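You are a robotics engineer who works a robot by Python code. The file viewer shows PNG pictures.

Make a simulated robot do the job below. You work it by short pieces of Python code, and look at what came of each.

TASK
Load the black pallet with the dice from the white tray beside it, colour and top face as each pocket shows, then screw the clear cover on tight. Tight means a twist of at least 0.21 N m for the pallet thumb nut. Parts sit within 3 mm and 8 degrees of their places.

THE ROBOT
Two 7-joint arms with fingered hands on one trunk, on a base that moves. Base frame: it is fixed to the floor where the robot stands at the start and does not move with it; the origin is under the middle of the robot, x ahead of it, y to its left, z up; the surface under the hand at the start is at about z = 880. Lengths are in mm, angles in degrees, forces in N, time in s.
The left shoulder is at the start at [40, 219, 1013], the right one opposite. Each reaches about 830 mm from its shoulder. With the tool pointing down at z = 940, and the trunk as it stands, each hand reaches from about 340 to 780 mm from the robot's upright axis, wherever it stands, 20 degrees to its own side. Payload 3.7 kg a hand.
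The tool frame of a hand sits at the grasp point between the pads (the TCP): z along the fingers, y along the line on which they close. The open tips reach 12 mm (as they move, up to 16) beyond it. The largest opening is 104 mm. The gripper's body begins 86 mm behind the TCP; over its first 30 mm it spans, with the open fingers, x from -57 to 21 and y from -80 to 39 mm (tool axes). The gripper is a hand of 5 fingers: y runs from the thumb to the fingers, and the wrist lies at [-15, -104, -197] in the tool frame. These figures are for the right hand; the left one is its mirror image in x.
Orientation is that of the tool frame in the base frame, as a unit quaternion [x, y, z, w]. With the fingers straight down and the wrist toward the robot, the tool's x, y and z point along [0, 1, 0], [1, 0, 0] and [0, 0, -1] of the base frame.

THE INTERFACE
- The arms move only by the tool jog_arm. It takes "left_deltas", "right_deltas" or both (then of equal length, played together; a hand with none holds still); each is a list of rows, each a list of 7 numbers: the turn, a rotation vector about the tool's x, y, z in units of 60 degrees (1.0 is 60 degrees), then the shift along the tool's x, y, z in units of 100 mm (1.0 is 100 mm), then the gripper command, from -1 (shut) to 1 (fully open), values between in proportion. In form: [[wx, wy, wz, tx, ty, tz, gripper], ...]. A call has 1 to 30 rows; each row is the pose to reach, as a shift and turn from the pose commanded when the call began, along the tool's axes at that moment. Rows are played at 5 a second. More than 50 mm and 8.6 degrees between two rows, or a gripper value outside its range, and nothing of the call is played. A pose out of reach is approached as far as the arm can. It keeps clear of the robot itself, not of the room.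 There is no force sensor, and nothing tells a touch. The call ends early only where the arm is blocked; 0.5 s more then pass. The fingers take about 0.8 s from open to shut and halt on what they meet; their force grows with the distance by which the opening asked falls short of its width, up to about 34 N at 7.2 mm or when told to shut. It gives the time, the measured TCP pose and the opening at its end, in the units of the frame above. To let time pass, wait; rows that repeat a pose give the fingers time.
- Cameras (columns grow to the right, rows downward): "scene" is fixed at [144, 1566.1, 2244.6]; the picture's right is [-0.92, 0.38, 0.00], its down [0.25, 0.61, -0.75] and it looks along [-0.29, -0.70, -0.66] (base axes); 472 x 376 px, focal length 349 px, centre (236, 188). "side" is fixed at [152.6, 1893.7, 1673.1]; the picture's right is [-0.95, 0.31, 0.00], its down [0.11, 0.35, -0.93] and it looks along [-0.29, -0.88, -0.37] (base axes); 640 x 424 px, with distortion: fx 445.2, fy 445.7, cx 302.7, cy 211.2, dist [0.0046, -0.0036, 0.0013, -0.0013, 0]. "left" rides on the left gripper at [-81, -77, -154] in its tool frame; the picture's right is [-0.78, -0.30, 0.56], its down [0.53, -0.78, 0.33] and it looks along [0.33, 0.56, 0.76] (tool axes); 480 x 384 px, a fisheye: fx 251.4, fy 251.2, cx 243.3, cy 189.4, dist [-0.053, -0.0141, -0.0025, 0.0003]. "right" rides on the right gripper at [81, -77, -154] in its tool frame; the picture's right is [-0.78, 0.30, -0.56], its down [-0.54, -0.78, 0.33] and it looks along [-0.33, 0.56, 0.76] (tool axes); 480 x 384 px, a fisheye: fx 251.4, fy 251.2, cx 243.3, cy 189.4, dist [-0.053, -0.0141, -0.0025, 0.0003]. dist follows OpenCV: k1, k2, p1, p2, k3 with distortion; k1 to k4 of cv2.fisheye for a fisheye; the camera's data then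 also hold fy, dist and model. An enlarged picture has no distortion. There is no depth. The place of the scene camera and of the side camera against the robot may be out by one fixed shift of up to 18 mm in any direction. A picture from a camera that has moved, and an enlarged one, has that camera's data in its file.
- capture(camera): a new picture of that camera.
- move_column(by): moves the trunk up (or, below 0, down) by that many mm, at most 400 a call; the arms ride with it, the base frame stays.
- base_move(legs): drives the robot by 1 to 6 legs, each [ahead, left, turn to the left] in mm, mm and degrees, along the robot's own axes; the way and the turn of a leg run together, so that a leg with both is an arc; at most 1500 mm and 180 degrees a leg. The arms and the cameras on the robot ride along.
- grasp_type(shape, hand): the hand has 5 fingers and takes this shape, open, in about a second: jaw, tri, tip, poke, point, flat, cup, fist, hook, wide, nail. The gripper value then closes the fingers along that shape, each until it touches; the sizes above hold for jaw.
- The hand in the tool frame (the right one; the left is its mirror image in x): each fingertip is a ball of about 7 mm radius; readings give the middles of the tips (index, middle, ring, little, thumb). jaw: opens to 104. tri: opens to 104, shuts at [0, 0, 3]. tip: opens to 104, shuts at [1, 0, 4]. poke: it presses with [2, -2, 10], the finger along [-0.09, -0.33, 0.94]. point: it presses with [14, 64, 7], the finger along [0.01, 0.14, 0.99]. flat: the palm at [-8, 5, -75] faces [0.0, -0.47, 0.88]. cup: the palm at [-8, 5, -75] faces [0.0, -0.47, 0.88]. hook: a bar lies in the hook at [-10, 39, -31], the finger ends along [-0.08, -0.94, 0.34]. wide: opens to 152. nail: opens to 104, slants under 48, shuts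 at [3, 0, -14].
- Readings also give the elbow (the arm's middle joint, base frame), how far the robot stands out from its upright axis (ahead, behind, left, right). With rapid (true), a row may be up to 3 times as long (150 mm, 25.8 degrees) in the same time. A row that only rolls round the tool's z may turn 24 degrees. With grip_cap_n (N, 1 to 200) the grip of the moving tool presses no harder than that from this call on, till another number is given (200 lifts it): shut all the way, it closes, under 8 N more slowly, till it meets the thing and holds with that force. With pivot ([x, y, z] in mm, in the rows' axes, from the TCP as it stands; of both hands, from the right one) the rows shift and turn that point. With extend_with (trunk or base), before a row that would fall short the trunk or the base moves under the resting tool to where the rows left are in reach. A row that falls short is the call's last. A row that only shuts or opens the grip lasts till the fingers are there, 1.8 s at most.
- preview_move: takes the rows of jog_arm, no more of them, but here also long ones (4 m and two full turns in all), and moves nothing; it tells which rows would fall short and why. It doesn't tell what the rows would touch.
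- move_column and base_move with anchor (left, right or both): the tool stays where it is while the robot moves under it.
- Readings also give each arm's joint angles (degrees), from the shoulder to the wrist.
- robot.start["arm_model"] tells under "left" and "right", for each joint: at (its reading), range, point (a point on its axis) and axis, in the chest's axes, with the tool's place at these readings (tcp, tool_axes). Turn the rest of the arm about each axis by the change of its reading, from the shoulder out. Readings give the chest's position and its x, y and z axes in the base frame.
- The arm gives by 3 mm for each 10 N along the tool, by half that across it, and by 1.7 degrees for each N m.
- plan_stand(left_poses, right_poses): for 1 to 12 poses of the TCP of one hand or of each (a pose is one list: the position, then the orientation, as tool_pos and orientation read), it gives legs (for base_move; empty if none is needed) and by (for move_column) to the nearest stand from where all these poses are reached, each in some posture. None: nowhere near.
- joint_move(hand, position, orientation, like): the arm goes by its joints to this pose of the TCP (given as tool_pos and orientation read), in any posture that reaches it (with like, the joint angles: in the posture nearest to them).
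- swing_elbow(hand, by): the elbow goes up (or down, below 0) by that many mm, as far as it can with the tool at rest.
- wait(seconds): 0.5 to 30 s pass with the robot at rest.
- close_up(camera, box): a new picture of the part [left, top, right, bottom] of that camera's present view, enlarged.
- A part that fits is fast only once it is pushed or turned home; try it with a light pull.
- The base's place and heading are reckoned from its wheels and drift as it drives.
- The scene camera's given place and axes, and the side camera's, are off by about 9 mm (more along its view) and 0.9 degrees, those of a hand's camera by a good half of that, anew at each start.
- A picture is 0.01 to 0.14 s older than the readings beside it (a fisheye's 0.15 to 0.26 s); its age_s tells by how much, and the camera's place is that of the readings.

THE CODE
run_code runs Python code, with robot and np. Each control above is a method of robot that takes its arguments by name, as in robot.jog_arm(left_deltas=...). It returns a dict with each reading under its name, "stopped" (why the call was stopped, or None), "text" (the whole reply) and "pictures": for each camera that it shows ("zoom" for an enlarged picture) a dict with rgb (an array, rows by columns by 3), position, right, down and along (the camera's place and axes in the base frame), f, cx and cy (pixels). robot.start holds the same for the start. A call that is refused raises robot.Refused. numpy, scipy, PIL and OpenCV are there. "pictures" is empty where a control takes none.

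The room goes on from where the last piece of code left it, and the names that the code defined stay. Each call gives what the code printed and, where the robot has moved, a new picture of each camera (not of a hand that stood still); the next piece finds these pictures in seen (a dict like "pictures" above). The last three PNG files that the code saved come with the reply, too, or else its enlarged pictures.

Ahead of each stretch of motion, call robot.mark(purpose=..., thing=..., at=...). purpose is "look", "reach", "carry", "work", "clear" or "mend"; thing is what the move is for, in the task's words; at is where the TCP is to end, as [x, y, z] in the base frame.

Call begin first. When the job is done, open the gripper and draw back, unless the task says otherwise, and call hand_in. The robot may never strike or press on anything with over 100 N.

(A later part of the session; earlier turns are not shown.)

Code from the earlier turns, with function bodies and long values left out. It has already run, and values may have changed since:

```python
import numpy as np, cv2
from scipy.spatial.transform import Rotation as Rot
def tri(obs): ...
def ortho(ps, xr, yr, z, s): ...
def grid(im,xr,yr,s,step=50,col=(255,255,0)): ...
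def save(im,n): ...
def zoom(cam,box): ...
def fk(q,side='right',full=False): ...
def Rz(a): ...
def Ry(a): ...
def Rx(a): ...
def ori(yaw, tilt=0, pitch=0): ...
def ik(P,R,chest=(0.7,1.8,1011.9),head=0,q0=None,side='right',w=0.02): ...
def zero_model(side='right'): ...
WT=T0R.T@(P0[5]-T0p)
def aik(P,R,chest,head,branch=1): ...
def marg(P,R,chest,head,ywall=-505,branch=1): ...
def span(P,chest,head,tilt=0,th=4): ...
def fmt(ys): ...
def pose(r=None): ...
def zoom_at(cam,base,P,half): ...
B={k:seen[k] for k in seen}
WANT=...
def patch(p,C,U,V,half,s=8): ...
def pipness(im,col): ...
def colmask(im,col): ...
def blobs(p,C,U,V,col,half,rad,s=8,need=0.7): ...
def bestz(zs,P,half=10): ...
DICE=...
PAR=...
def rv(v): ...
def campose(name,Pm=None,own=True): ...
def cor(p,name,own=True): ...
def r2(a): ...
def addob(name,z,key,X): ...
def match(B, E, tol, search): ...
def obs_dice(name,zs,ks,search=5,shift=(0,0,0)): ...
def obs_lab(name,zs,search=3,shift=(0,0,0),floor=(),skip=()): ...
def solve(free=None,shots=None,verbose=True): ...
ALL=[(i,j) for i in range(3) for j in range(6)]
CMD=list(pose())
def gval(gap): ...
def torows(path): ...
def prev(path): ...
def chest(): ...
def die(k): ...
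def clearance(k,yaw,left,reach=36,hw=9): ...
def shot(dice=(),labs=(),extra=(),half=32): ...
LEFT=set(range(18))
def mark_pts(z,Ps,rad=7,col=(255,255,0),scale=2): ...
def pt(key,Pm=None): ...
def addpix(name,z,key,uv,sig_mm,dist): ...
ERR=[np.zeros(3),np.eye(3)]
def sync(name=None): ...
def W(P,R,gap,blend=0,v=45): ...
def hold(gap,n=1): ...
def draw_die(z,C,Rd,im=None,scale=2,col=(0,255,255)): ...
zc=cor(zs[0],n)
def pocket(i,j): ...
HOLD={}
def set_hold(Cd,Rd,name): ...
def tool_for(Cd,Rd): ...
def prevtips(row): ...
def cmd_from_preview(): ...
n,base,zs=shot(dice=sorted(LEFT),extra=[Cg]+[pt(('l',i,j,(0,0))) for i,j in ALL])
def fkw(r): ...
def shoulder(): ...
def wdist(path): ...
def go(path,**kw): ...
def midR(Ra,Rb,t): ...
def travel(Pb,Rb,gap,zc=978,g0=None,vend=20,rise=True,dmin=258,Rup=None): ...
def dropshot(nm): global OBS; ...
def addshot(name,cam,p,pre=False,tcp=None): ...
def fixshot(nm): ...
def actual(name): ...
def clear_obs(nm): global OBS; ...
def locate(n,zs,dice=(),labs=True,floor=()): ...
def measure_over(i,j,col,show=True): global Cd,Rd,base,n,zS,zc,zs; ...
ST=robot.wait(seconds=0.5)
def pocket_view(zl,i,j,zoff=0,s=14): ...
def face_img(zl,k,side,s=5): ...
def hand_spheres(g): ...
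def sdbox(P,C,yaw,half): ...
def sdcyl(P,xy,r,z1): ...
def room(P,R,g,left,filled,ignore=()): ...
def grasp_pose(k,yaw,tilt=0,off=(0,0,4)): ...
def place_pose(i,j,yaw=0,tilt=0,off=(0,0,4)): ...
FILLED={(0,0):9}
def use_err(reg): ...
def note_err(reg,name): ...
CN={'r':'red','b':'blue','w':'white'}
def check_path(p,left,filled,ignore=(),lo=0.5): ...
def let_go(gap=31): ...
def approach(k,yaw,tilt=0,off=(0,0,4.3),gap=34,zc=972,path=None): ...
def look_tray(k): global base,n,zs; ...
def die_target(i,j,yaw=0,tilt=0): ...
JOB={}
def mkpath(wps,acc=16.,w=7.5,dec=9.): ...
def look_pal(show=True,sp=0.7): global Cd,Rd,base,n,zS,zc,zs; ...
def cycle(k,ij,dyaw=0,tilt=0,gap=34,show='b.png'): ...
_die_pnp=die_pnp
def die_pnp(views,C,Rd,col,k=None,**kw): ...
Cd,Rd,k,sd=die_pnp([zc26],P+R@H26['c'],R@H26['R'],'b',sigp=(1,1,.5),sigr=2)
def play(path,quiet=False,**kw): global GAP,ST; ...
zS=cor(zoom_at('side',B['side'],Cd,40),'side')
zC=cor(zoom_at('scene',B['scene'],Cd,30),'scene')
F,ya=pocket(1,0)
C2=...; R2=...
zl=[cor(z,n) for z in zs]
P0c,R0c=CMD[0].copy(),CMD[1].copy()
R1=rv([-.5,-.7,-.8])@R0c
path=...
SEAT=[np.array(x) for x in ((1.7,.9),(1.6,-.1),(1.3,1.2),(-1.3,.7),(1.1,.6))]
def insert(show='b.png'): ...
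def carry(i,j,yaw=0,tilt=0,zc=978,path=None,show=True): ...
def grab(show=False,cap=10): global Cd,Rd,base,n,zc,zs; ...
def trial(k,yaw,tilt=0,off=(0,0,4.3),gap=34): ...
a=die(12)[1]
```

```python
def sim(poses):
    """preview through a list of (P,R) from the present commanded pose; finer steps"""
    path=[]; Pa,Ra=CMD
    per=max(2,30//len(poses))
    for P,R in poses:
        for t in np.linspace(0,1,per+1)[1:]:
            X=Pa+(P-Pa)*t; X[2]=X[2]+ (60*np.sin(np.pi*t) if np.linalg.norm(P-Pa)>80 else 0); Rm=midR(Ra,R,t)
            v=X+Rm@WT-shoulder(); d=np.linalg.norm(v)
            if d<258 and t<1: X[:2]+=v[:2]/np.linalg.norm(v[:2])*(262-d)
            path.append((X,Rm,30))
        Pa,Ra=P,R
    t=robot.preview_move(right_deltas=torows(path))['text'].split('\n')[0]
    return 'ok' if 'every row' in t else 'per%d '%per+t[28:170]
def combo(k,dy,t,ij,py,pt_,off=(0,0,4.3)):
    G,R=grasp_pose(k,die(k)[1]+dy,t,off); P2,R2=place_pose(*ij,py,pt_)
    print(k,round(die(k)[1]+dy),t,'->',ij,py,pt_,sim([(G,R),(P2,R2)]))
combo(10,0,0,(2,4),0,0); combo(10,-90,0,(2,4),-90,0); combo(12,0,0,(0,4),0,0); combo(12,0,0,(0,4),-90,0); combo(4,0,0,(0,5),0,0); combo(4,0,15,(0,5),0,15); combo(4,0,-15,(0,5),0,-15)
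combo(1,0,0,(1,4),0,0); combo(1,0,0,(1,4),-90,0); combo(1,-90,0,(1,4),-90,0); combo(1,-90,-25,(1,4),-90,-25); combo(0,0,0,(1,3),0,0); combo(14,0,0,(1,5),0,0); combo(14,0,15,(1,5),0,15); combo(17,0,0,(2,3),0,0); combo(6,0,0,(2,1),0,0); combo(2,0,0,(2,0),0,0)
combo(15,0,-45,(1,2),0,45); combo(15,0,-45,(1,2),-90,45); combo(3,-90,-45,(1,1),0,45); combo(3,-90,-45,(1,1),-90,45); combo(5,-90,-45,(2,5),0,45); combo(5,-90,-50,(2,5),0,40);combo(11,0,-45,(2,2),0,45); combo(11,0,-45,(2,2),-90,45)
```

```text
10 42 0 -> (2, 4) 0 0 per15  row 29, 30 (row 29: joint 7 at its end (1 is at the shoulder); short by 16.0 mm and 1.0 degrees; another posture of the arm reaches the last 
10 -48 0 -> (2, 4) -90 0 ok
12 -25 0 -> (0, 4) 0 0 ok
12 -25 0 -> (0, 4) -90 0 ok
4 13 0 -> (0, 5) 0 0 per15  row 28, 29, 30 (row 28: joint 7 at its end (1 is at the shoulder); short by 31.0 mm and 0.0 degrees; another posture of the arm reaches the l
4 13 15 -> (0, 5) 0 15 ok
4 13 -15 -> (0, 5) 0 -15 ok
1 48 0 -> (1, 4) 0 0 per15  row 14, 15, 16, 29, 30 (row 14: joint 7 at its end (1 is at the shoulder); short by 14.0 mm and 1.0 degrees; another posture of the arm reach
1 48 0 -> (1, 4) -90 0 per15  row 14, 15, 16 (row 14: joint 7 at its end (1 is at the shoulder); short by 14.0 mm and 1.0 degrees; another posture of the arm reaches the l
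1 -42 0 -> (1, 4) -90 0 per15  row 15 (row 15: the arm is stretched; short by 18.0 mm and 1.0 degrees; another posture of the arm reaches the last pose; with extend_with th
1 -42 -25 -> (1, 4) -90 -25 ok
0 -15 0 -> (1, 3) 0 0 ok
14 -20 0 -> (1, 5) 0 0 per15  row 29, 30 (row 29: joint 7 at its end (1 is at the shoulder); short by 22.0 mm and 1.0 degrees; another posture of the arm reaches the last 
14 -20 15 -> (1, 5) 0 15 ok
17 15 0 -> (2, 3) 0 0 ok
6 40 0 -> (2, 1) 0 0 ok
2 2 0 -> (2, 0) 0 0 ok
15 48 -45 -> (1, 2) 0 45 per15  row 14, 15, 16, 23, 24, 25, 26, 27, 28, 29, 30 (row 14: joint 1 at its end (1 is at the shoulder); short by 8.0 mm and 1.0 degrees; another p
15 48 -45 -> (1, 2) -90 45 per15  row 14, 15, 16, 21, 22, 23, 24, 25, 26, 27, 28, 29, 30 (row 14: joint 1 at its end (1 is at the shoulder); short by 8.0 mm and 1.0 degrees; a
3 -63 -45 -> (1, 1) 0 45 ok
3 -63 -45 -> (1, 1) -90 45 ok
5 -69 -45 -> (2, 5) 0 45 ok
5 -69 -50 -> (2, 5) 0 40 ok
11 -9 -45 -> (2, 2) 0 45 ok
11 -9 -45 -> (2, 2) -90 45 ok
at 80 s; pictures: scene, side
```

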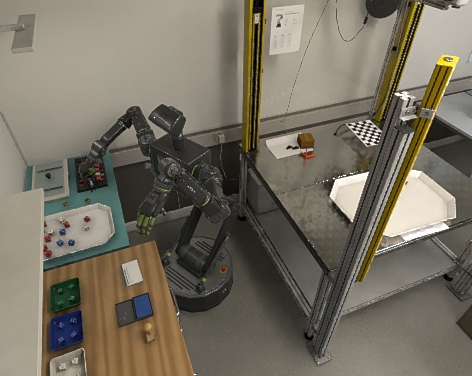

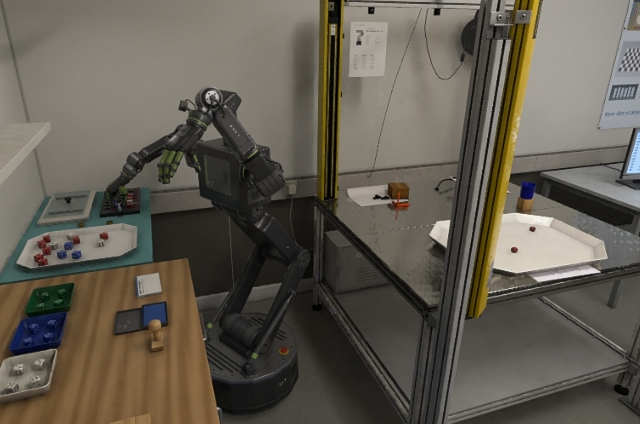

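```python
def cycle(k,ij,dyaw=0,tilt=0,pyaw=0,ptilt=None,gap=34,show='b.png',open_to=32):
    print('== die',k,DICE[k][:2],'->',ij); ptilt=tilt if ptilt is None else ptilt
    let_go(open_to); approach(k,die(k)[1]+dyaw,tilt,gap=gap); grab(); carry(*ij,pyaw,ptilt,show=False); insert(show)
G,R=grasp_pose(10,die(10)[1]-90); print(room(G,R,34,LEFT-{10},FILLED))
for t in (-25,-15): G,R=grasp_pose(1,die(1)[1]-90,t); print(room(G,R,34,LEFT-{10,1,12},FILLED)); print(room(*place_pose(1,4,-90,t),32,[],list(FILLED)+[(0,4),(2,4)]))
cycle(10,(2,4),-90,0,-90)
```

```text
[(8.7, 'floor', 'thumb'), (9.8, 'd12', 'thumb')]
[(3.0, 'd2', 'ring'), (7.0, 'd0', 'thumb')]
[(0.9, 'pallet', 'thumb'), (7.6, 'p04', 'ring')]
[(7.0, 'd0', 'thumb'), (8.6, 'floor', 'thumb')]
[(1.0, 'pallet', 'thumb'), (14.3, 'p04', 'ring')]
== die 10 ('b', 6) -> (2, 4)
 path 17 ((9.6, 'd10', 'thumb'), 15)
t85.6 n18 tcp [528.  220.6 928.3] err [ 0.6 -0.3  2.6] [-0.1  0.2  0. ] gap 34.1 q [  86   16  -89   48 -128  100  -71] elb [ 294   35 1138] 
 shot r31 dice [10, 12, 0, 1, 2, 17, 3, 4] labels 0 pips 27 [-1.47  2.75 -0.11  0.11 -0.05 -0.05] +- [0.01 0.02 0.03]
 act-cmd [-1.2  1.4  1.9] [-0.03  0.15  0.15]
 top 6 shift [ 0. -0.] pnp [('+x', 0), ('+y', 0), ('+z', 6)] dC [ 0.01 -0.01  0.  ] +- [0.1  0.09 0.05] dR [-0. -0.  0.] +- [0.4 0.5 0.2] h 12.00 rms 0.05
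t87.6 n4 tcp [528.8 218.  904.9] err [-0.2 -1.4  1.6] [-0.1  0.3  0.2] gap 21.7 q [  84   15  -90   47 -128   98  -71] elb [ 293   33 1128] 
 shot r32 dice [12, 0, 1, 2, 17, 3] labels 0 pips 18 [-1.49  0.78  0.58  0.08  0.01 -0.04] +- [0.02 0.02 0.03]
 top 6 shift [-0.2 -0.6] pnp [('+x', 0), ('+y', 0), ('+z', 6)] dC [0.07 0.18 0.32] +- [0.1  0.33 0.38] dR [-0.2 -0.3  0.4] +- [0.4 0.5 0.2] h 12.00 rms 0.22
 in hand [ 0.9 -1.5  6.8]
 path 21 ((12.9, 'pallet', 'index'), 19)
t93.0 n23 tcp [ 402.4 -389.1  922.5] err [-1.1  0.3  1. ] [-0.1  0.1  0.1] gap 20.4 q [ 100  103 -106   92 -127   97  -72] elb [ 106 -361 1151] 
 shot r33 dice [] labels 10 pips 41 [-0.33  0.18 -0.35  0.08  0.11 -0.05] +- [0.02 0.02 0.03]
 top 6 shift [ 0.6 -1. ] pnp [('+x', 2), ('+y', 2), ('+z', 6)] dC [0.39 0.38 0.59] +- [0.11 0.12 0.25] dR [ 0.3 -0.3 -0.5] +- [0.2 0.2 0.2] h 12.00 rms 0.85
 die-pocket [-0.39 -1.31 13.26] rot [ 0.2 -0.1 -0.3] act-cmd [-0.1  0.   0. ]
 act-cmd [-0.1  0.   0. ] [-0.11  0.26  0.17]
t93.9 n4 tcp [ 405.  -388.3  911.2] err [1.6 0.1 1. ] [ 0.2 -0.  -0.2] gap 20.8 q [ 100  102 -107   91 -127   95  -70] elb [ 106 -360 1151] 
 shot r34 dice [] labels 10 pips 39 [-0.15  0.44 -0.72  0.12  0.01 -0.14] +- [0.02 0.02 0.04]
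 top 6 shift [-0.  -0.1] pnp [('+x', 1), ('+y', 2), ('+z', 6)] dC [-0.34 -0.26 -0.35] +- [0.14 0.14 0.27] dR [-0.4  0.8  0.2] +- [0.3 0.3 0.2] h 12.00 rms 1.07
 die-pocket [ 0.03 -0.06  2.33] rot [-0.2  0.7 -0.1] act-cmd [0.8 0.7 0.8]
at 94 s; pictures: scene, right, side, b.png
```

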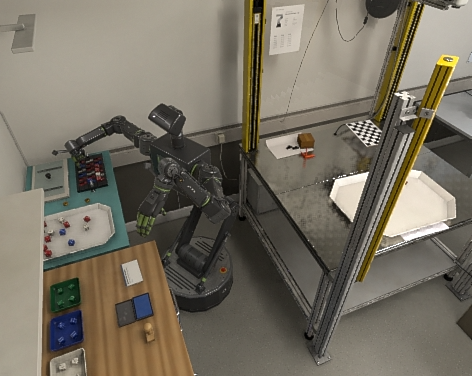

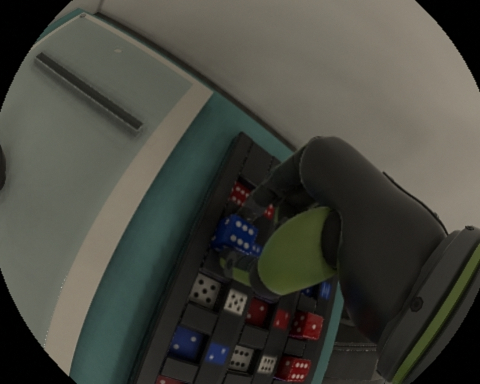

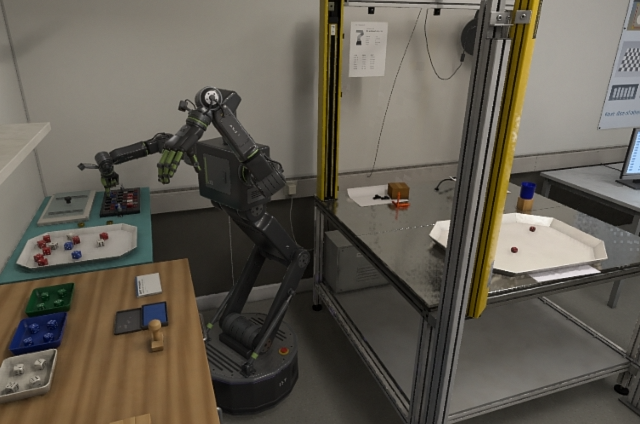

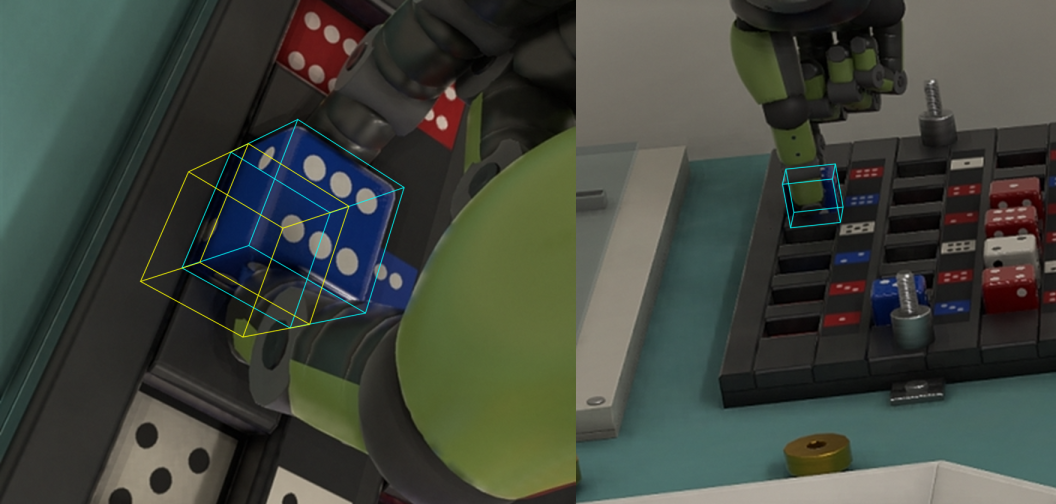

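```python
cycle(12,(0,4),0,12,0)
for t in (-15,-20,-25): combo(1,-90,t,(1,4),-90,t)
```

```text
== die 12 ('b', 5) -> (0, 4)
 path 20 ((9.6, 'd12', 'thumb'), 18)
t100.3 n21 tcp [477.3 238.4 924.4] err [ 0.9 -1.1 -0.8] [-0.2 -0.   0.1] gap 34.4 q [  97   15 -112   62 -110   93  -82] elb [ 292   38 1190] 
 shot r35 dice [12, 0, 17, 1, 2, 6, 3] labels 0 pips 21 [-2.43  2.46  0.2   0.09  0.06 -0.04] +- [0.02 0.02 0.03]
 act-cmd [-0.1  0.7 -0.1] [-0.11 -0.14  0.15]
 top 5 shift [-0.  0.] pnp [('-x', 0), ('+y', 1), ('+z', 5)] dC [ 0.01  0.01 -0.  ] +- [0.06 0.08 0.05] dR [ 0. -0.  0.] +- [0.3 0.3 0.2] h 12.00 rms 0.10
t102.3 n4 tcp [478.1 238.1 903.9] err [ 1.5 -1.  -1.4] [-0.   0.   0.3] gap 22.5 q [  95   14 -112   61 -110   92  -81] elb [ 294   41 1179] 
 shot r36 dice [0, 17, 1, 2, 6] labels 0 pips 15 [-0.59 -0.58 -0.06  0.04  0.07 -0.09] +- [0.06 0.03 0.05]
 top 5 shift [ 0.1 -0.7] pnp [('-x', 0), ('+y', 1), ('+z', 5)] dC [0.09 0.24 0.31] +- [0.08 0.28 0.27] dR [-0.4 -0.6  0. ] +- [0.3 0.3 0.2] h 12.00 rms 0.20
 in hand [ 1.7 -1.   7.1]
 path 21 ((13.3, 'pallet', 'index'), 19)
t107.8 n23 tcp [ 306.8 -390.   921.4] err [ 1.2 -1.3 -0.7] [ 0.  -0.1  0.1] gap 21.7 q [  77  137  -96  113 -108   38 -166] elb [ -74 -372 1208] 
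 shot r37 dice [] labels 25 pips 79 [ 0.23 -0.78  1.13  0.02 -0.   -0.16] +- [0.01 0.01 0.02]
 top 4 shift [ 1.4 -0. ] pnp [('-x', 1), ('+y', 1), ('+z', 4)] dC [-0.63  0.72  0.78] +- [0.23 0.29 0.35] dR [0.3 0.8 0.4] +- [0.4 0.3 0.3] h 12.00 rms 2.18
 die-pocket [ 0.78 -2.48 13.33] rot [0.4 0.5 0.5] act-cmd [ 1.1 -2.5 -0.2]
 act-cmd [ 1.1 -2.5 -0.2] [-0.03 -0.13  0.14]
t109.1 n5 tcp [ 305.9 -388.8  912.2] err [ 1.2 -0.7  1.9] [ 0.2 -0.1  0.1] gap 21.6 q [  70  136  -97  114 -111   31 -159] elb [ -65 -367 1236] 
 shot r38 dice [] labels 25 pips 73 [-0.14  0.08 -0.86  0.01  0.13 -0.01] +- [0.01 0.01 0.02]
Traceback (most recent call last):
  File "code48", line 4, in cycle
    let_go(open_to); approach(k,die(k)[1]+dyaw,tilt,gap=gap); grab(); carry(*ij,pyaw,ptilt,show=False); insert(show)
                                                                                                        ~~~~~~^^^^^^
  File "code46", line 10, in insert
    look_pal(show); SEAT.append((actual(n)[0]-CMD[0])[:2])
    ~~~~~~~~^^^^^^
  File "code38", line 7, in look_pal
    Cd,Rd,k,sd=die_pnp([zc],P+R@HOLD['c'],R@HOLD['R'],DICE[JOB['k']][0],sigp=(sp,)*3,sigr=2)
               ~~~~~~~^^^^^^^^^^^^^^^^^^^^^^^^^^^^^^^^^^^^^^^^^^^^^^^^^^^^^^^^^^^^^^^^^^^^^^
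  File "code42", line 7, in die_pnp
    if len(m)<len(pat)-(len(pat)>3): raise RuntimeError('top face not matched %d of %d'%(len(m),len(pat)))
                                     ^^^^^^^^^^^^^^^^^^^^^^^^^^^^^^^^^^^^^^^^^^^^^^^^^^^^^^^^^^^^^^^^^^^^^
RuntimeError: top face not matched 3 of 5
at 109 s; pictures: scene, right, side, 792_zoom.png, 793_zoom.png, 794_zoom.png
```

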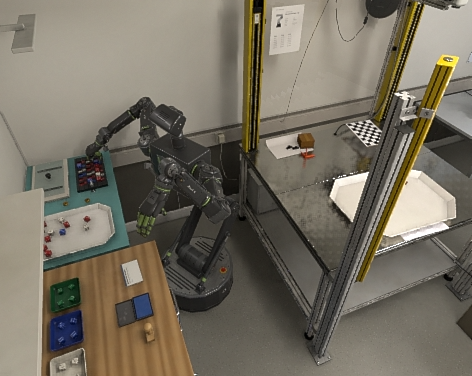

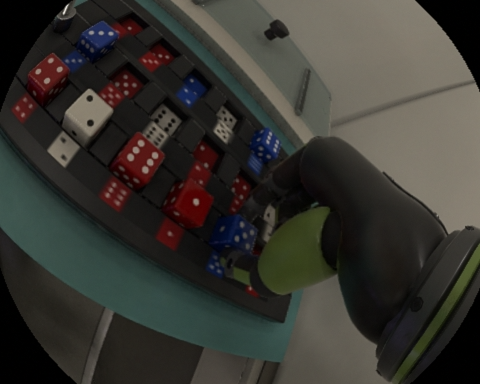

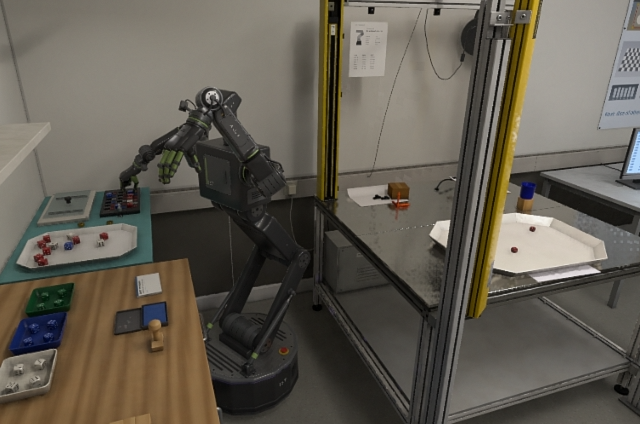

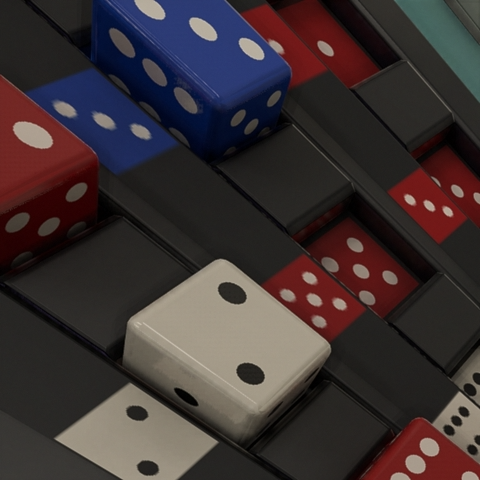

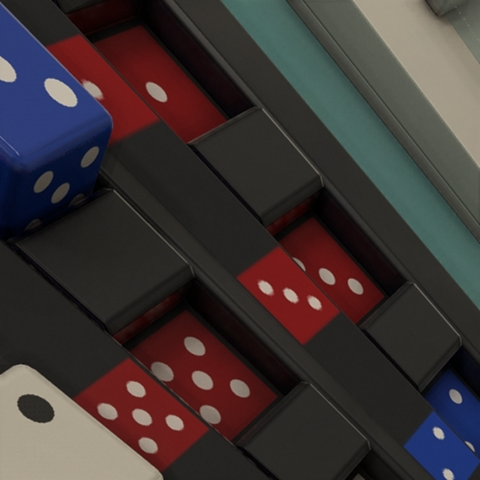

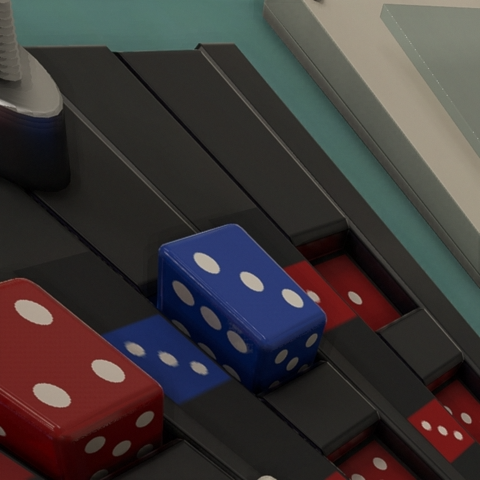

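```python
P,R=actual(n); Cg=P+R@HOLD['c']; Rg=R@HOLD['R']; print(Cg-pocket(0,4)[0]-[0,0,12],P-CMD[0])
save(draw_die(zc,Cg,Rg),'a.png')
print(np.round(blobs(zc,Cg+Rg[:,2]*12,Rg[:,0],Rg[:,1],'b',19,2.25,need=0.2),2))
im=patch(zc,Cg+Rg[:,2]*12,Rg[:,0],Rg[:,1],19,12)[0]; save(im.clip(0,255).astype(np.uint8),'b.png'); print(im[228+40,228],im[228-40,228],im[228,228+40],im[228,228-40],im[228,228])
```

```text
[ 0.244 -0.264  3.13 ] [ 1.42  -0.876  1.457]
[[ -5.78   5.7    2.22 113.13]
 [  0.01  -0.05   2.2   82.97]
 [  5.71   5.75   2.21 101.51]
 [  5.74  -5.74   2.21  71.45]]
[52. 58. 90.] [36. 48. 86.] [21. 37. 84.] [54. 57. 86.] [135. 128. 116.]
at 109 s; pictures: a.png, b.png
```

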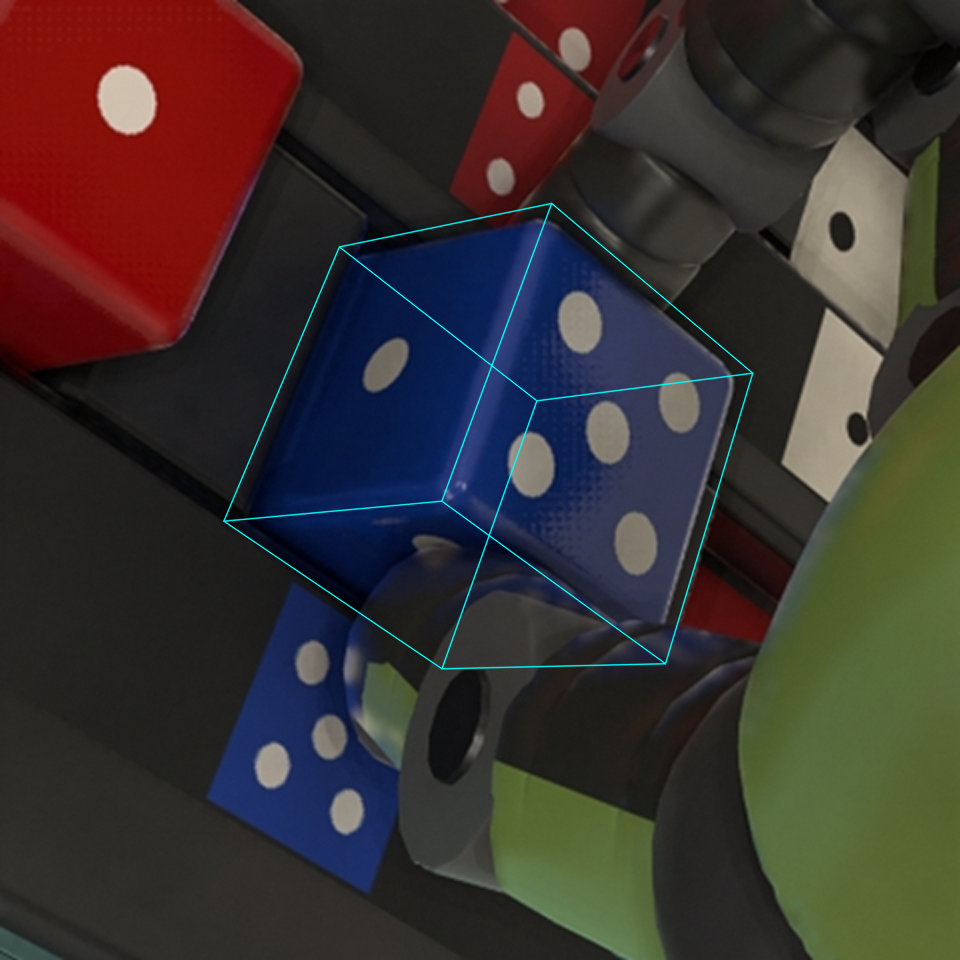

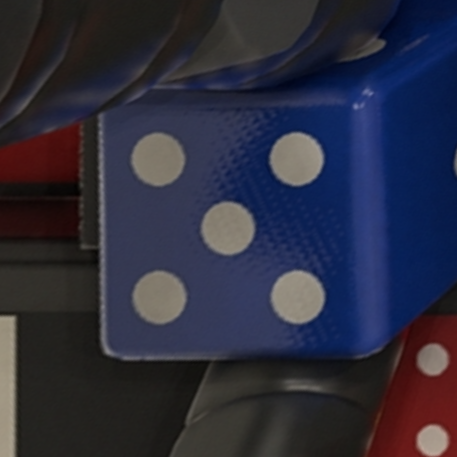

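```python
def colmask(im,col):
    R,G,Bl=im[...,0],im[...,1],im[...,2]
    if col=='r': return (R>1.18*G+4)&(R>1.18*Bl+4)
    if col=='b': return (Bl>1.12*R+3)&(Bl>1.08*G+2)
    return (im.min(2)>55)&(im.max(2)<1.4*im.min(2))&(R>=G-6)
look_pal(False); SEAT.append((actual(n)[0]-CMD[0])[:2]); FILLED[(0,4)]=12
for t in (-15,-20,-25): combo(1,-90,t,(1,4),-90,t); G,R=grasp_pose(1,die(1)[1]-90,t); print(room(G,R,34,LEFT-{1},FILLED))
combo(2,0,0,(2,0),0,0)
```

```text
shot r39 dice [] labels 25 pips 77 [-0.13  0.08 -0.86  0.    0.13 -0.01] +- [0.01 0.01 0.02]
 top 5 shift [-0. -0.] pnp [('-x', 0), ('+y', 1), ('+z', 5)] dC [ 0.02 -0.13 -0.17] +- [0.17 0.23 0.27] dR [0.1 0.4 0.2] +- [0.3 0.3 0.2] h 12.00 rms 0.19
 die-pocket [ 0.26 -0.43  2.96] rot [0.3 0.6 0.2] act-cmd [ 1.4 -0.9  1.5]
1 -42 -15 -> (1, 4) -90 -15 ok
[(7.0, 'd0', 'thumb'), (8.6, 'floor', 'thumb')]
1 -42 -20 -> (1, 4) -90 -20 ok
[(6.7, 'd2', 'ring'), (7.0, 'd0', 'thumb')]
1 -42 -25 -> (1, 4) -90 -25 ok
[(3.0, 'd2', 'ring'), (7.0, 'd0', 'thumb')]
2 2 0 -> (2, 0) 0 0 ok
at 109 s; pictures: scene, side, 811_zoom.png, 812_zoom.png, 813_zoom.png
```

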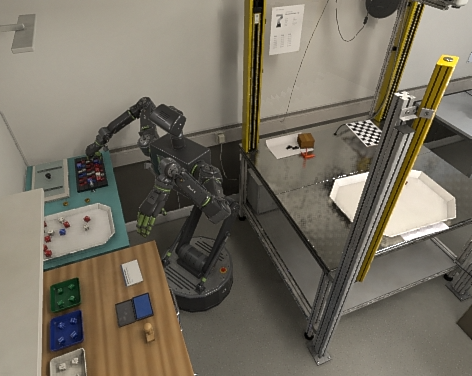

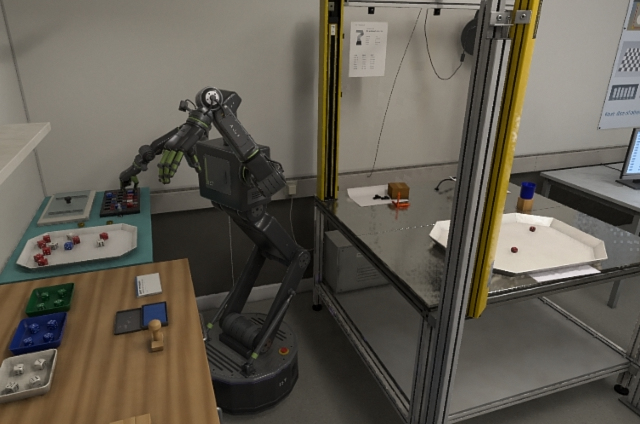

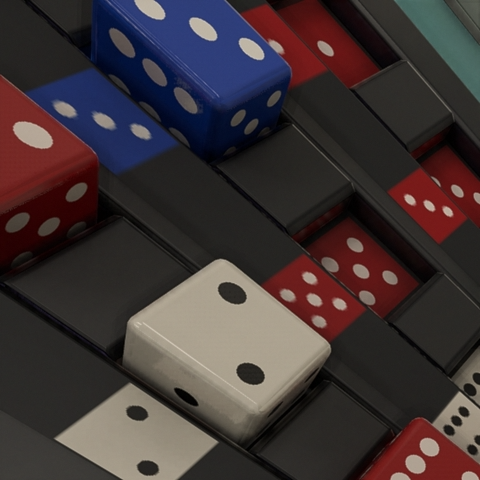

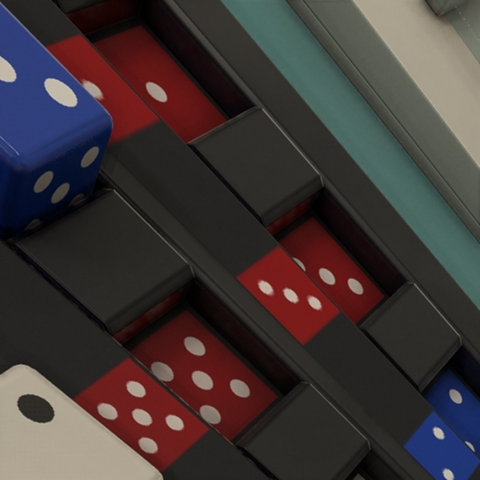

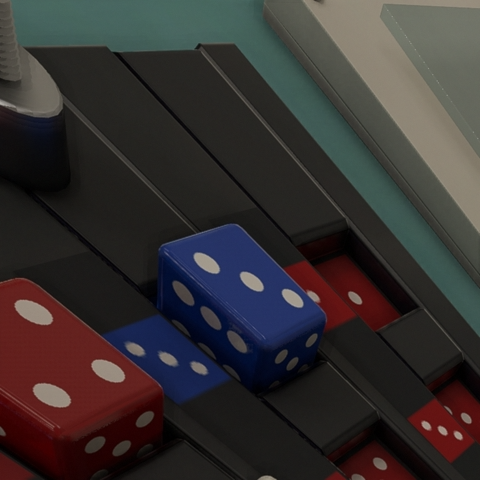

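```python
cycle(1,(1,4),-90,-19,-90)
combo(0,0,0,(1,3),0,0); combo(0,0,10,(1,3),0,10)
```

```text
== die 1 ('r', 4) -> (1, 4)
 path 21 ((9.5, 'd1', 'thumb'), 19)
t115.7 n22 tcp [601.5 222.3 925.6] err [ 0.3 -1.7  0.7] [-0.2 -0.2  0. ] gap 31.5 q [  78   23  -76   53 -145   83  -71] elb [ 302  -10 1105] 
 shot r40 dice [1, 0] labels 0 pips 6 [-0.98  2.24  0.09 -0.   -0.01 -0.05] +- [0.05 0.05 0.16]
 act-cmd [0.2 0.5 0.3] [-0.28 -0.12  0.11]
 top 4 shift [0. 0.] pnp [('+y', 0), ('+z', 4)] dC [-0.02 -0.01  0.  ] +- [0.13 0.12 0.05] dR [-0.1  0.1 -0. ] +- [0.6 0.6 0.2] h 12.00 rms 0.18
t117.9 n4 tcp [602.  223.7 906.2] err [ 0.7 -0.2  1.5] [ 0.1 -0.   0. ] gap 18.4 q [  77   22  -76   52 -145   80  -70] elb [ 298   -5 1098] 
 shot r41 dice [0] labels 0 pips 2 [-0.46  2.06  0.32  0.    0.   -0.01] +- [0.12 0.1  0.56]
 top 4 shift [-0.1  1. ] pnp [('+y', 0), ('+z', 4)] dC [0.01 0.07 0.49] +- [0.2  0.27 0.44] dR [-0.6 -0.6  0.7] +- [0.7 0.8 0.2] h 12.00 rms 0.38
 in hand [-2.5 -0.8  7. ]
 path 22 ((13.4, 'pallet', 'index'), 20)
t123.4 n24 tcp [ 354.9 -388.9  922.6] err [0.4 0.2 0.2] [-0.  -0.1  0.2] gap 18.3 q [  68  121  -91  114 -130   73  -45] elb [  19 -378 1218] 
 shot r42 dice [] labels 14 pips 53 [ 0.13 -0.93  0.3   0.06  0.01 -0.13] +- [0.02 0.02 0.03]
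 top 4 shift [ 1.  -0.7] pnp [('+y', 0), ('+z', 4)] dC [ 0.14  0.32 -0.27] +- [0.18 0.34 0.58] dR [ 2.1 -0.9 -0.9] +- [0.7 0.7 0.2] h 12.00 rms 0.11
 die-pocket [-0.12 -1.01 13.67] rot [ 2.3 -1.  -0.9] act-cmd [-0.  -0.   1.1]
 act-cmd [-0.  -0.   1.1] [ 0.09 -0.03  0.06]
t125.1 n8 tcp [ 354.2 -388.   912.5] err [-0.1  0.2  1.8] [ 0.1 -0.1  0.3] gap 18.3 q [  67  119  -92  115 -133   73  -43] elb [  25 -378 1216] 
 shot r43 dice [] labels 16 pips 60 [ 0.22  2.31  1.64  0.1  -0.07  0.  ] +- [0.02 0.01 0.03]
 top 4 shift [-0.1 -0. ] pnp [('+y', 0), ('+z', 4)] dC [0.06 0.08 0.14] +- [0.16 0.29 0.45] dR [ 0.1 -0.2 -0.1] +- [0.6 0.7 0.2] h 12.00 rms 0.09
 die-pocket [-0.33  0.45  4.07] rot [ 0.3 -0.2  0.1] act-cmd [0.1 0.8 3. ]
0 -15 0 -> (1, 3) 0 0 ok
0 -15 10 -> (1, 3) 0 10 per15  row 15 (row 15: the arm is stretched; short by 14.0 mm and 1.0 degrees; another posture of the arm reaches the last pose; with extend_with th
at 125 s; pictures: scene, right, side, b.png
```

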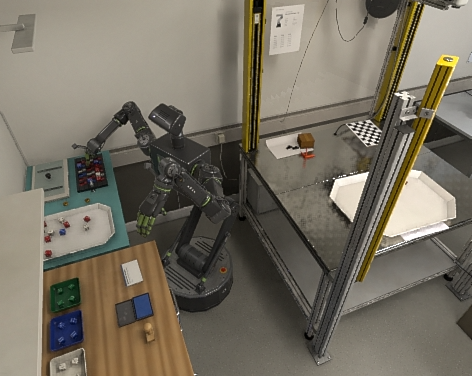

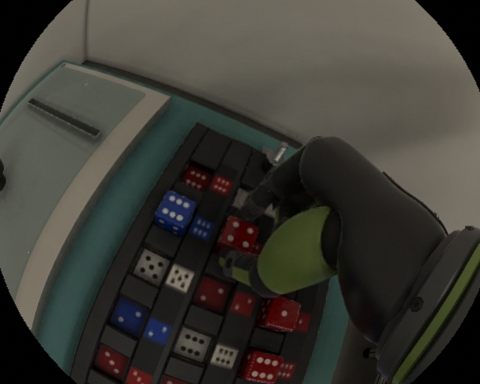

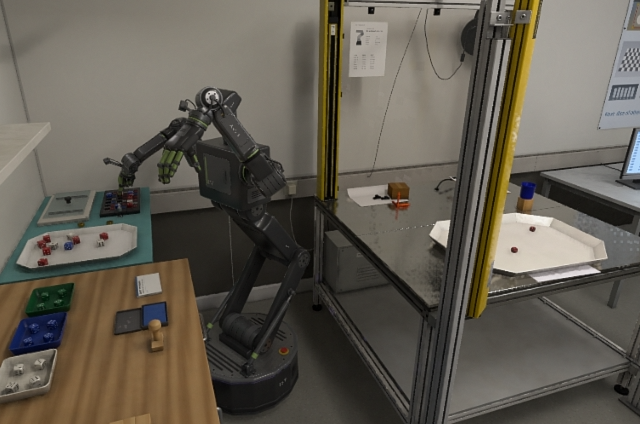

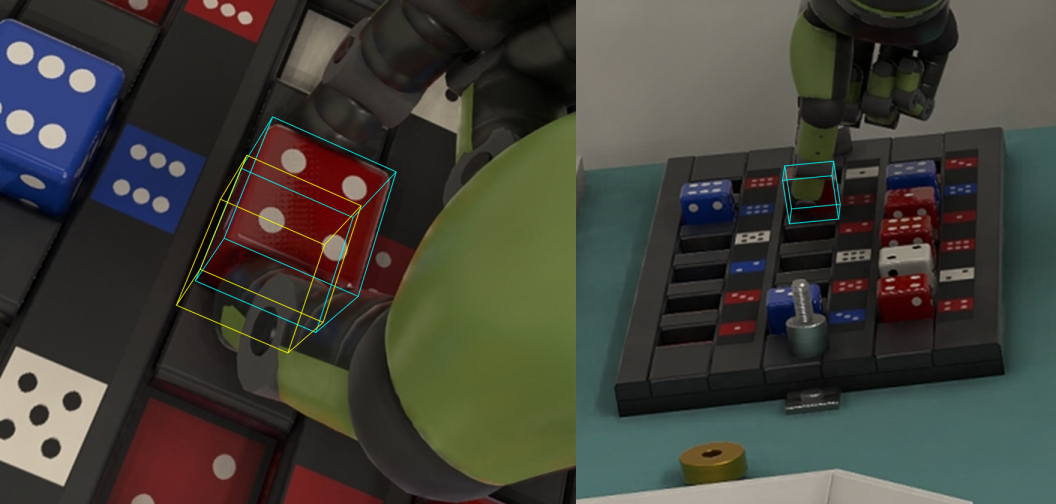

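```python
def check_placed(which=None):
    zl=[cor(z,n) for z in zs]
    for ij,k in FILLED.items():
        if which and ij not in which: continue
        F2,ya=pocket(*ij); z=bestz(zl,F2+[0,0,24],13)
        if z is None: continue
        c,v=WANT[ij[0]][ij[1]]
        try:
            C3,R3,m,sd=_die_pnp([z],F2+[0,0,12],Rz(ya),c,sigp=(.4,.4,4),sigr=3,verbose=False)
            if m: print('  placed',ij,m,(C3-F2-[0,0,12]).round(1),Rot.from_matrix(R3@Rz(-ya)).as_rotvec(degrees=True).round(1))
        except Exception as e: print(e)
cycle(0,(1,3)); check_placed()
zS=zoom_at('side',B['side'],(345,-325,898),40); save(cv2.resize(zS['rgb'],None,fx=2,fy=2,interpolation=cv2.INTER_CUBIC),'c.png')
combo(4,0,15,(0,5),0,15); combo(14,0,15,(1,5),0,15); combo(17,0,0,(2,3),0,0)
```

```text
== die 0 ('r', 2) -> (1, 3)
 path 22 ((9.6, 'd0', 'thumb'), 20)
t132.1 n23 tcp [579.6 266.  926.9] err [-1.8 -2.4  1.9] [ 0.1 -0.2  0. ] gap 33.8 q [  84   13  -81   38 -136   78 -106] elb [ 289   48 1127] 
 shot r44 dice [0, 11, 5] labels 0 pips 8 [ 1.08  1.81 -1.13  0.    0.01 -0.07] +- [0.1  0.13 0.25]
 act-cmd [-1.3  0.   1.3] [-0.04 -0.14 -0.01]
 top 2 shift [ 0. -0.] pnp [('-x', 1), ('+y', 3), ('+z', 2)] dC [-0.01  0.02  0.  ] +- [0.06 0.05 0.05] dR [ 0.1  0.1 -0.1] +- [0.3 0.3 0.3] h 12.00 rms 0.21
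t134.4 n4 tcp [583.3 267.9 903. ] err [ 0.4 -1.1 -0.9] [-0.  -0.1 -0.1] gap 20.1 q [  82   11  -81   34 -136   74 -106] elb [ 284   57 1123] 
 shot r45 dice [11, 5] labels 0 pips 5 [ 0.19  0.36  0.16  0.02  0.   -0.12] +- [0.17 0.54 0.48]
 top 2 shift [ 1.6 -0. ] pnp [('-x', 0), ('+y', 3), ('+z', 2)] dC [ 0.03 -0.01 -0.07] +- [0.15 0.17 0.34] dR [ 0.2 -0.   0.4] +- [0.5 0.5 0.5] h 12.00 rms 0.07
 in hand [0.2 0.8 5.9]
 path 22 ((11.0, 'p03', 'thumb'), 20)
t139.9 n24 tcp [ 353.4 -345.2  920.5] err [ 0.  -0.9 -0.2] [-0.2  0.1  0. ] gap 20.1 q [  82  129  -96  108  -98   40 -166] elb [ -36 -381 1186] 
 shot r46 dice [] labels 23 pips 74 [ 0.69 -1.15 -0.02 -0.08  0.04 -0.09] +- [0.01 0.01 0.02]
 top 2 shift [0.1 0.2] pnp [('-x', 0), ('+y', 3), ('+z', 2)] dC [ 0.04 -0.04 -0.15] +- [0.21 0.17 0.44] dR [ 0.2  0.2 -0.9] +- [0.5 0.5 0.5] h 12.00 rms 0.05
 die-pocket [-1.49 -1.81 12.54] rot [ 0.1  0.2 -1.1] act-cmd [-0.4 -1.3  0. ]
 act-cmd [-0.4 -1.3  0. ] [-0.13  0.09 -0.03]
t141.0 n5 tcp [ 353.7 -345.1  911.6] err [-0.6 -1.4  1.3] [-0.2 -0.1 -0.2] gap 19.8 q [  82  129  -98  108  -98   38 -167] elb [ -31 -378 1186] 
 shot r47 dice [] labels 21 pips 66 [ 1.26  0.14  3.47  0.    0.04 -0.1 ] +- [0.01 0.01 0.02]
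 top 2 shift [-0.1 -0.3] pnp [('-x', 0), ('+y', 3), ('+z', 2)] dC [-0.02  0.12  0.14] +- [0.19 0.15 0.38] dR [ 0.2 -0.3 -0. ] +- [0.5 0.5 0.5] h 12.00 rms 0.06
 die-pocket [0.61 0.51 5.45] rot [ 0.2 -0.5 -0.2] act-cmd [0.8 0.6 3.2]
Traceback (most recent call last):
  File "code53", line 13, in <module>
    cycle(0,(1,3)); check_placed()
    ~~~~~^^^^^^^^^
  File "code48", line 4, in cycle
    let_go(open_to); approach(k,die(k)[1]+dyaw,tilt,gap=gap); grab(); carry(*ij,pyaw,ptilt,show=False); insert(show)
                                                                                                        ~~~~~~^^^^^^
  File "code46", line 11, in insert
    if JOB['rel'][2]>4.5 or np.abs(JOB['rel'][:2]).max()>1.8 or np.abs(JOB['rot']).max()>6: raise RuntimeError('not seated')
                                                                                            ^^^^^^^^^^^^^^^^^^^^^^^^^^^^^^^^
RuntimeError: not seated
at 141 s; pictures: scene, right, side, b.png
```

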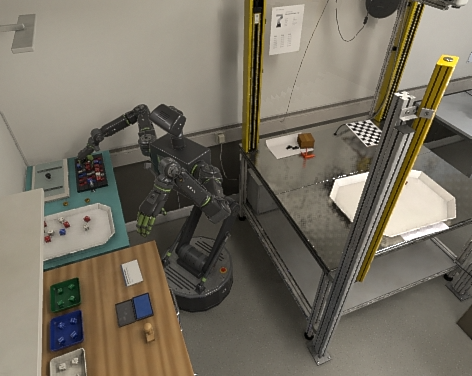

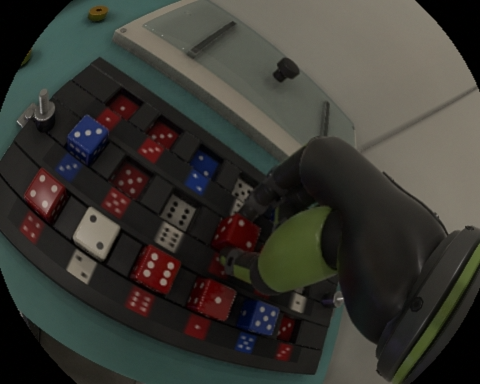

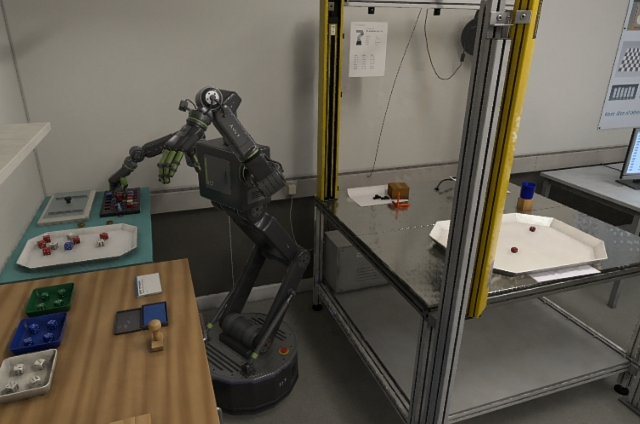

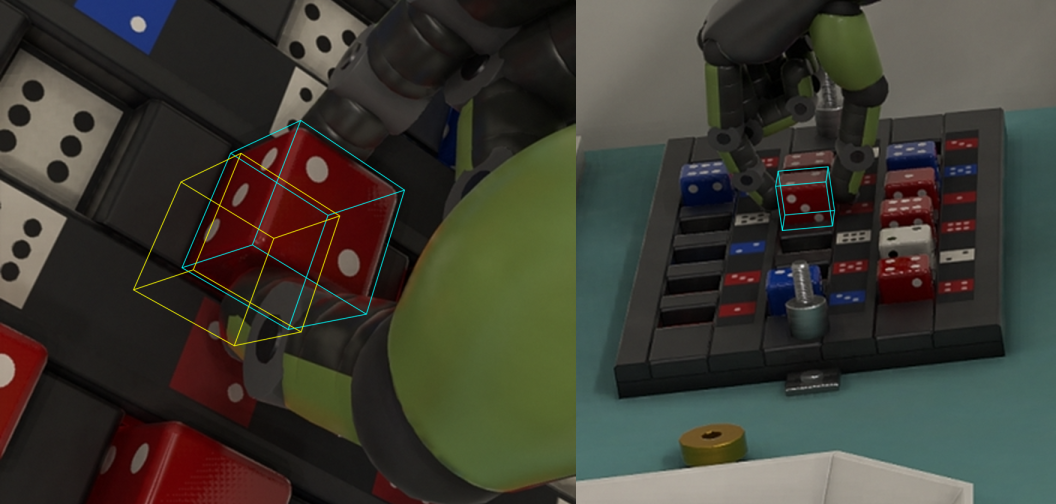

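```python
def release(gap=32,show='b.png'):
    global n,base,zs
    let_go(gap); i,j=JOB['ij']; F,ya=pocket(i,j); near=sorted(ALL,key=lambda k:np.linalg.norm(pt(('l',*k,(0,0)))-F))
    n,base,zs=shot(extra=[F+[0,0,14]]+[pt(('l',a,b,(0,0))) for a,b in near]); FILLED[(i,j)]=JOB['k']; locate(n,zs,floor=[k for k in ALL if k not in FILLED]); zc=cor(zs[0],n)
    C3,R3,m,sd=die_pnp([zc],F+[0,0,12],JOB['Rd'],DICE[JOB['k']][0],sigp=(.6,.6,4),sigr=3); rel=C3-F-[0,0,12]; rot=Rot.from_matrix(R3@JOB['Rd'].T).as_rotvec(degrees=True)
    print(' RELEASED',rel.round(1),rot.round(1),'act-cmd',(actual(n)[0]-CMD[0]).round(1))
    if show: save(cv2.resize(draw_die(cor(zoom_at('right',cor(base,n),C3,70),n),F+[0,0,12],JOB['Rd']),None,fx=.7,fy=.7,interpolation=cv2.INTER_AREA),show)
    if abs(rel[2])>2 or np.abs(rot).max()>4: raise RuntimeError('not settled')
def insert(show=False):
    i,j=JOB['ij']; F,ya=pocket(i,j); Pt,Rt=tool_for(F+[0,0,12+1.8],JOB['Rd'])
    low=min((Pt+Rt@np.array([0,s*17,3.3]))[2] for s in(1,-1))-7.5-PAR['lab'][2]
    if low<0.2: Pt=Pt+[0,0,0.2-low]
    ERR[0][:2]+=np.array([.35,.6])*(np.median(SEAT,0)-ERR[0][:2]); ERR[0][2]=.5*ERR[0][2]+.5
    p=mkpath([W(np.r_[Pt[:2],Pt[2]+9.],Rt,0,1.5,4),W(Pt,Rt,0,0,5)]); go(p+p[-1:])
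    look_pal(show); SEAT.append((actual(n)[0]-CMD[0])[:2])
    zrd=JOB['rel'][2]-max(0,PAR['s_'+n][2]-1)
    if zrd>5 or np.abs(JOB['rel'][:2]).max()>1.8 or np.abs(JOB['rot']).max()>6: raise RuntimeError('not seated')
def cycle(k,ij,dyaw=0,tilt=0,pyaw=0,ptilt=None,gap=34,show='b.png',open_to=32):
    print('== die',k,DICE[k][:2],'->',ij); ptilt=tilt if ptilt is None else ptilt
    approach(k,die(k)[1]+dyaw,tilt,gap=gap); grab(); carry(*ij,pyaw,ptilt,show=False); insert(); release(open_to,show)
release(); check_placed()
zS=zoom_at('side',B['side'],(345,-325,898),40); save(cv2.resize(zS['rgb'],None,fx=2,fy=2,interpolation=cv2.INTER_CUBIC),'c.png')
combo(4,0,15,(0,5),0,15); combo(14,0,15,(1,5),0,15); combo(17,0,0,(2,3),0,0)
G,R=grasp_pose(4,die(4)[1],15); print(room(G,R,34,LEFT-{4},FILLED),room(*place_pose(0,5,0,15),32,[],FILLED))
```

```text
shot r48 dice [] labels 20 pips 63 [-0.73  0.1  -1.52  0.05 -0.01 -0.18] +- [0.01 0.01 0.02]
 top 2 shift [0.1 0.8] pnp [('-x', 1), ('+y', 2), ('+z', 2)] dC [ 0.18 -0.19 -0.31] +- [0.17 0.16 0.38] dR [-0.1 -0.1 -0.1] +- [0.6 0.6 0.4] h 12.00 rms 0.08
 RELEASED [ 0.3  0.6 -0.3] [-0.1 -0.1 -0.1] act-cmd [0.4 0.6 0.8]
  placed (0, 0) 7 [-0.4  0.5 -0.4] [-0.1 -0.2  0.6]
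  placed (0, 1) 2 [-0.1  0.2  0. ] [-2.1 -0.7  0.3]
  placed (1, 0) 8 [ 0.2  0.  -0.2] [ 1.1 -1.   1.2]
  placed (1, 3) 5 [ 0.3  0.5 -0.4] [-0.1  0.  -0.2]
4 13 15 -> (0, 5) 0 15 ok
14 -20 15 -> (1, 5) 0 15 ok
17 15 0 -> (2, 3) 0 0 ok
[(8.8, 'floor', 'thumb'), (9.1, 'traywall', 'index')] [(1.1, 'pallet', 'thumb'), (17.8, 'stud1', 'ring')]
at 142 s; pictures: scene, right, side, b.png, c.png
```

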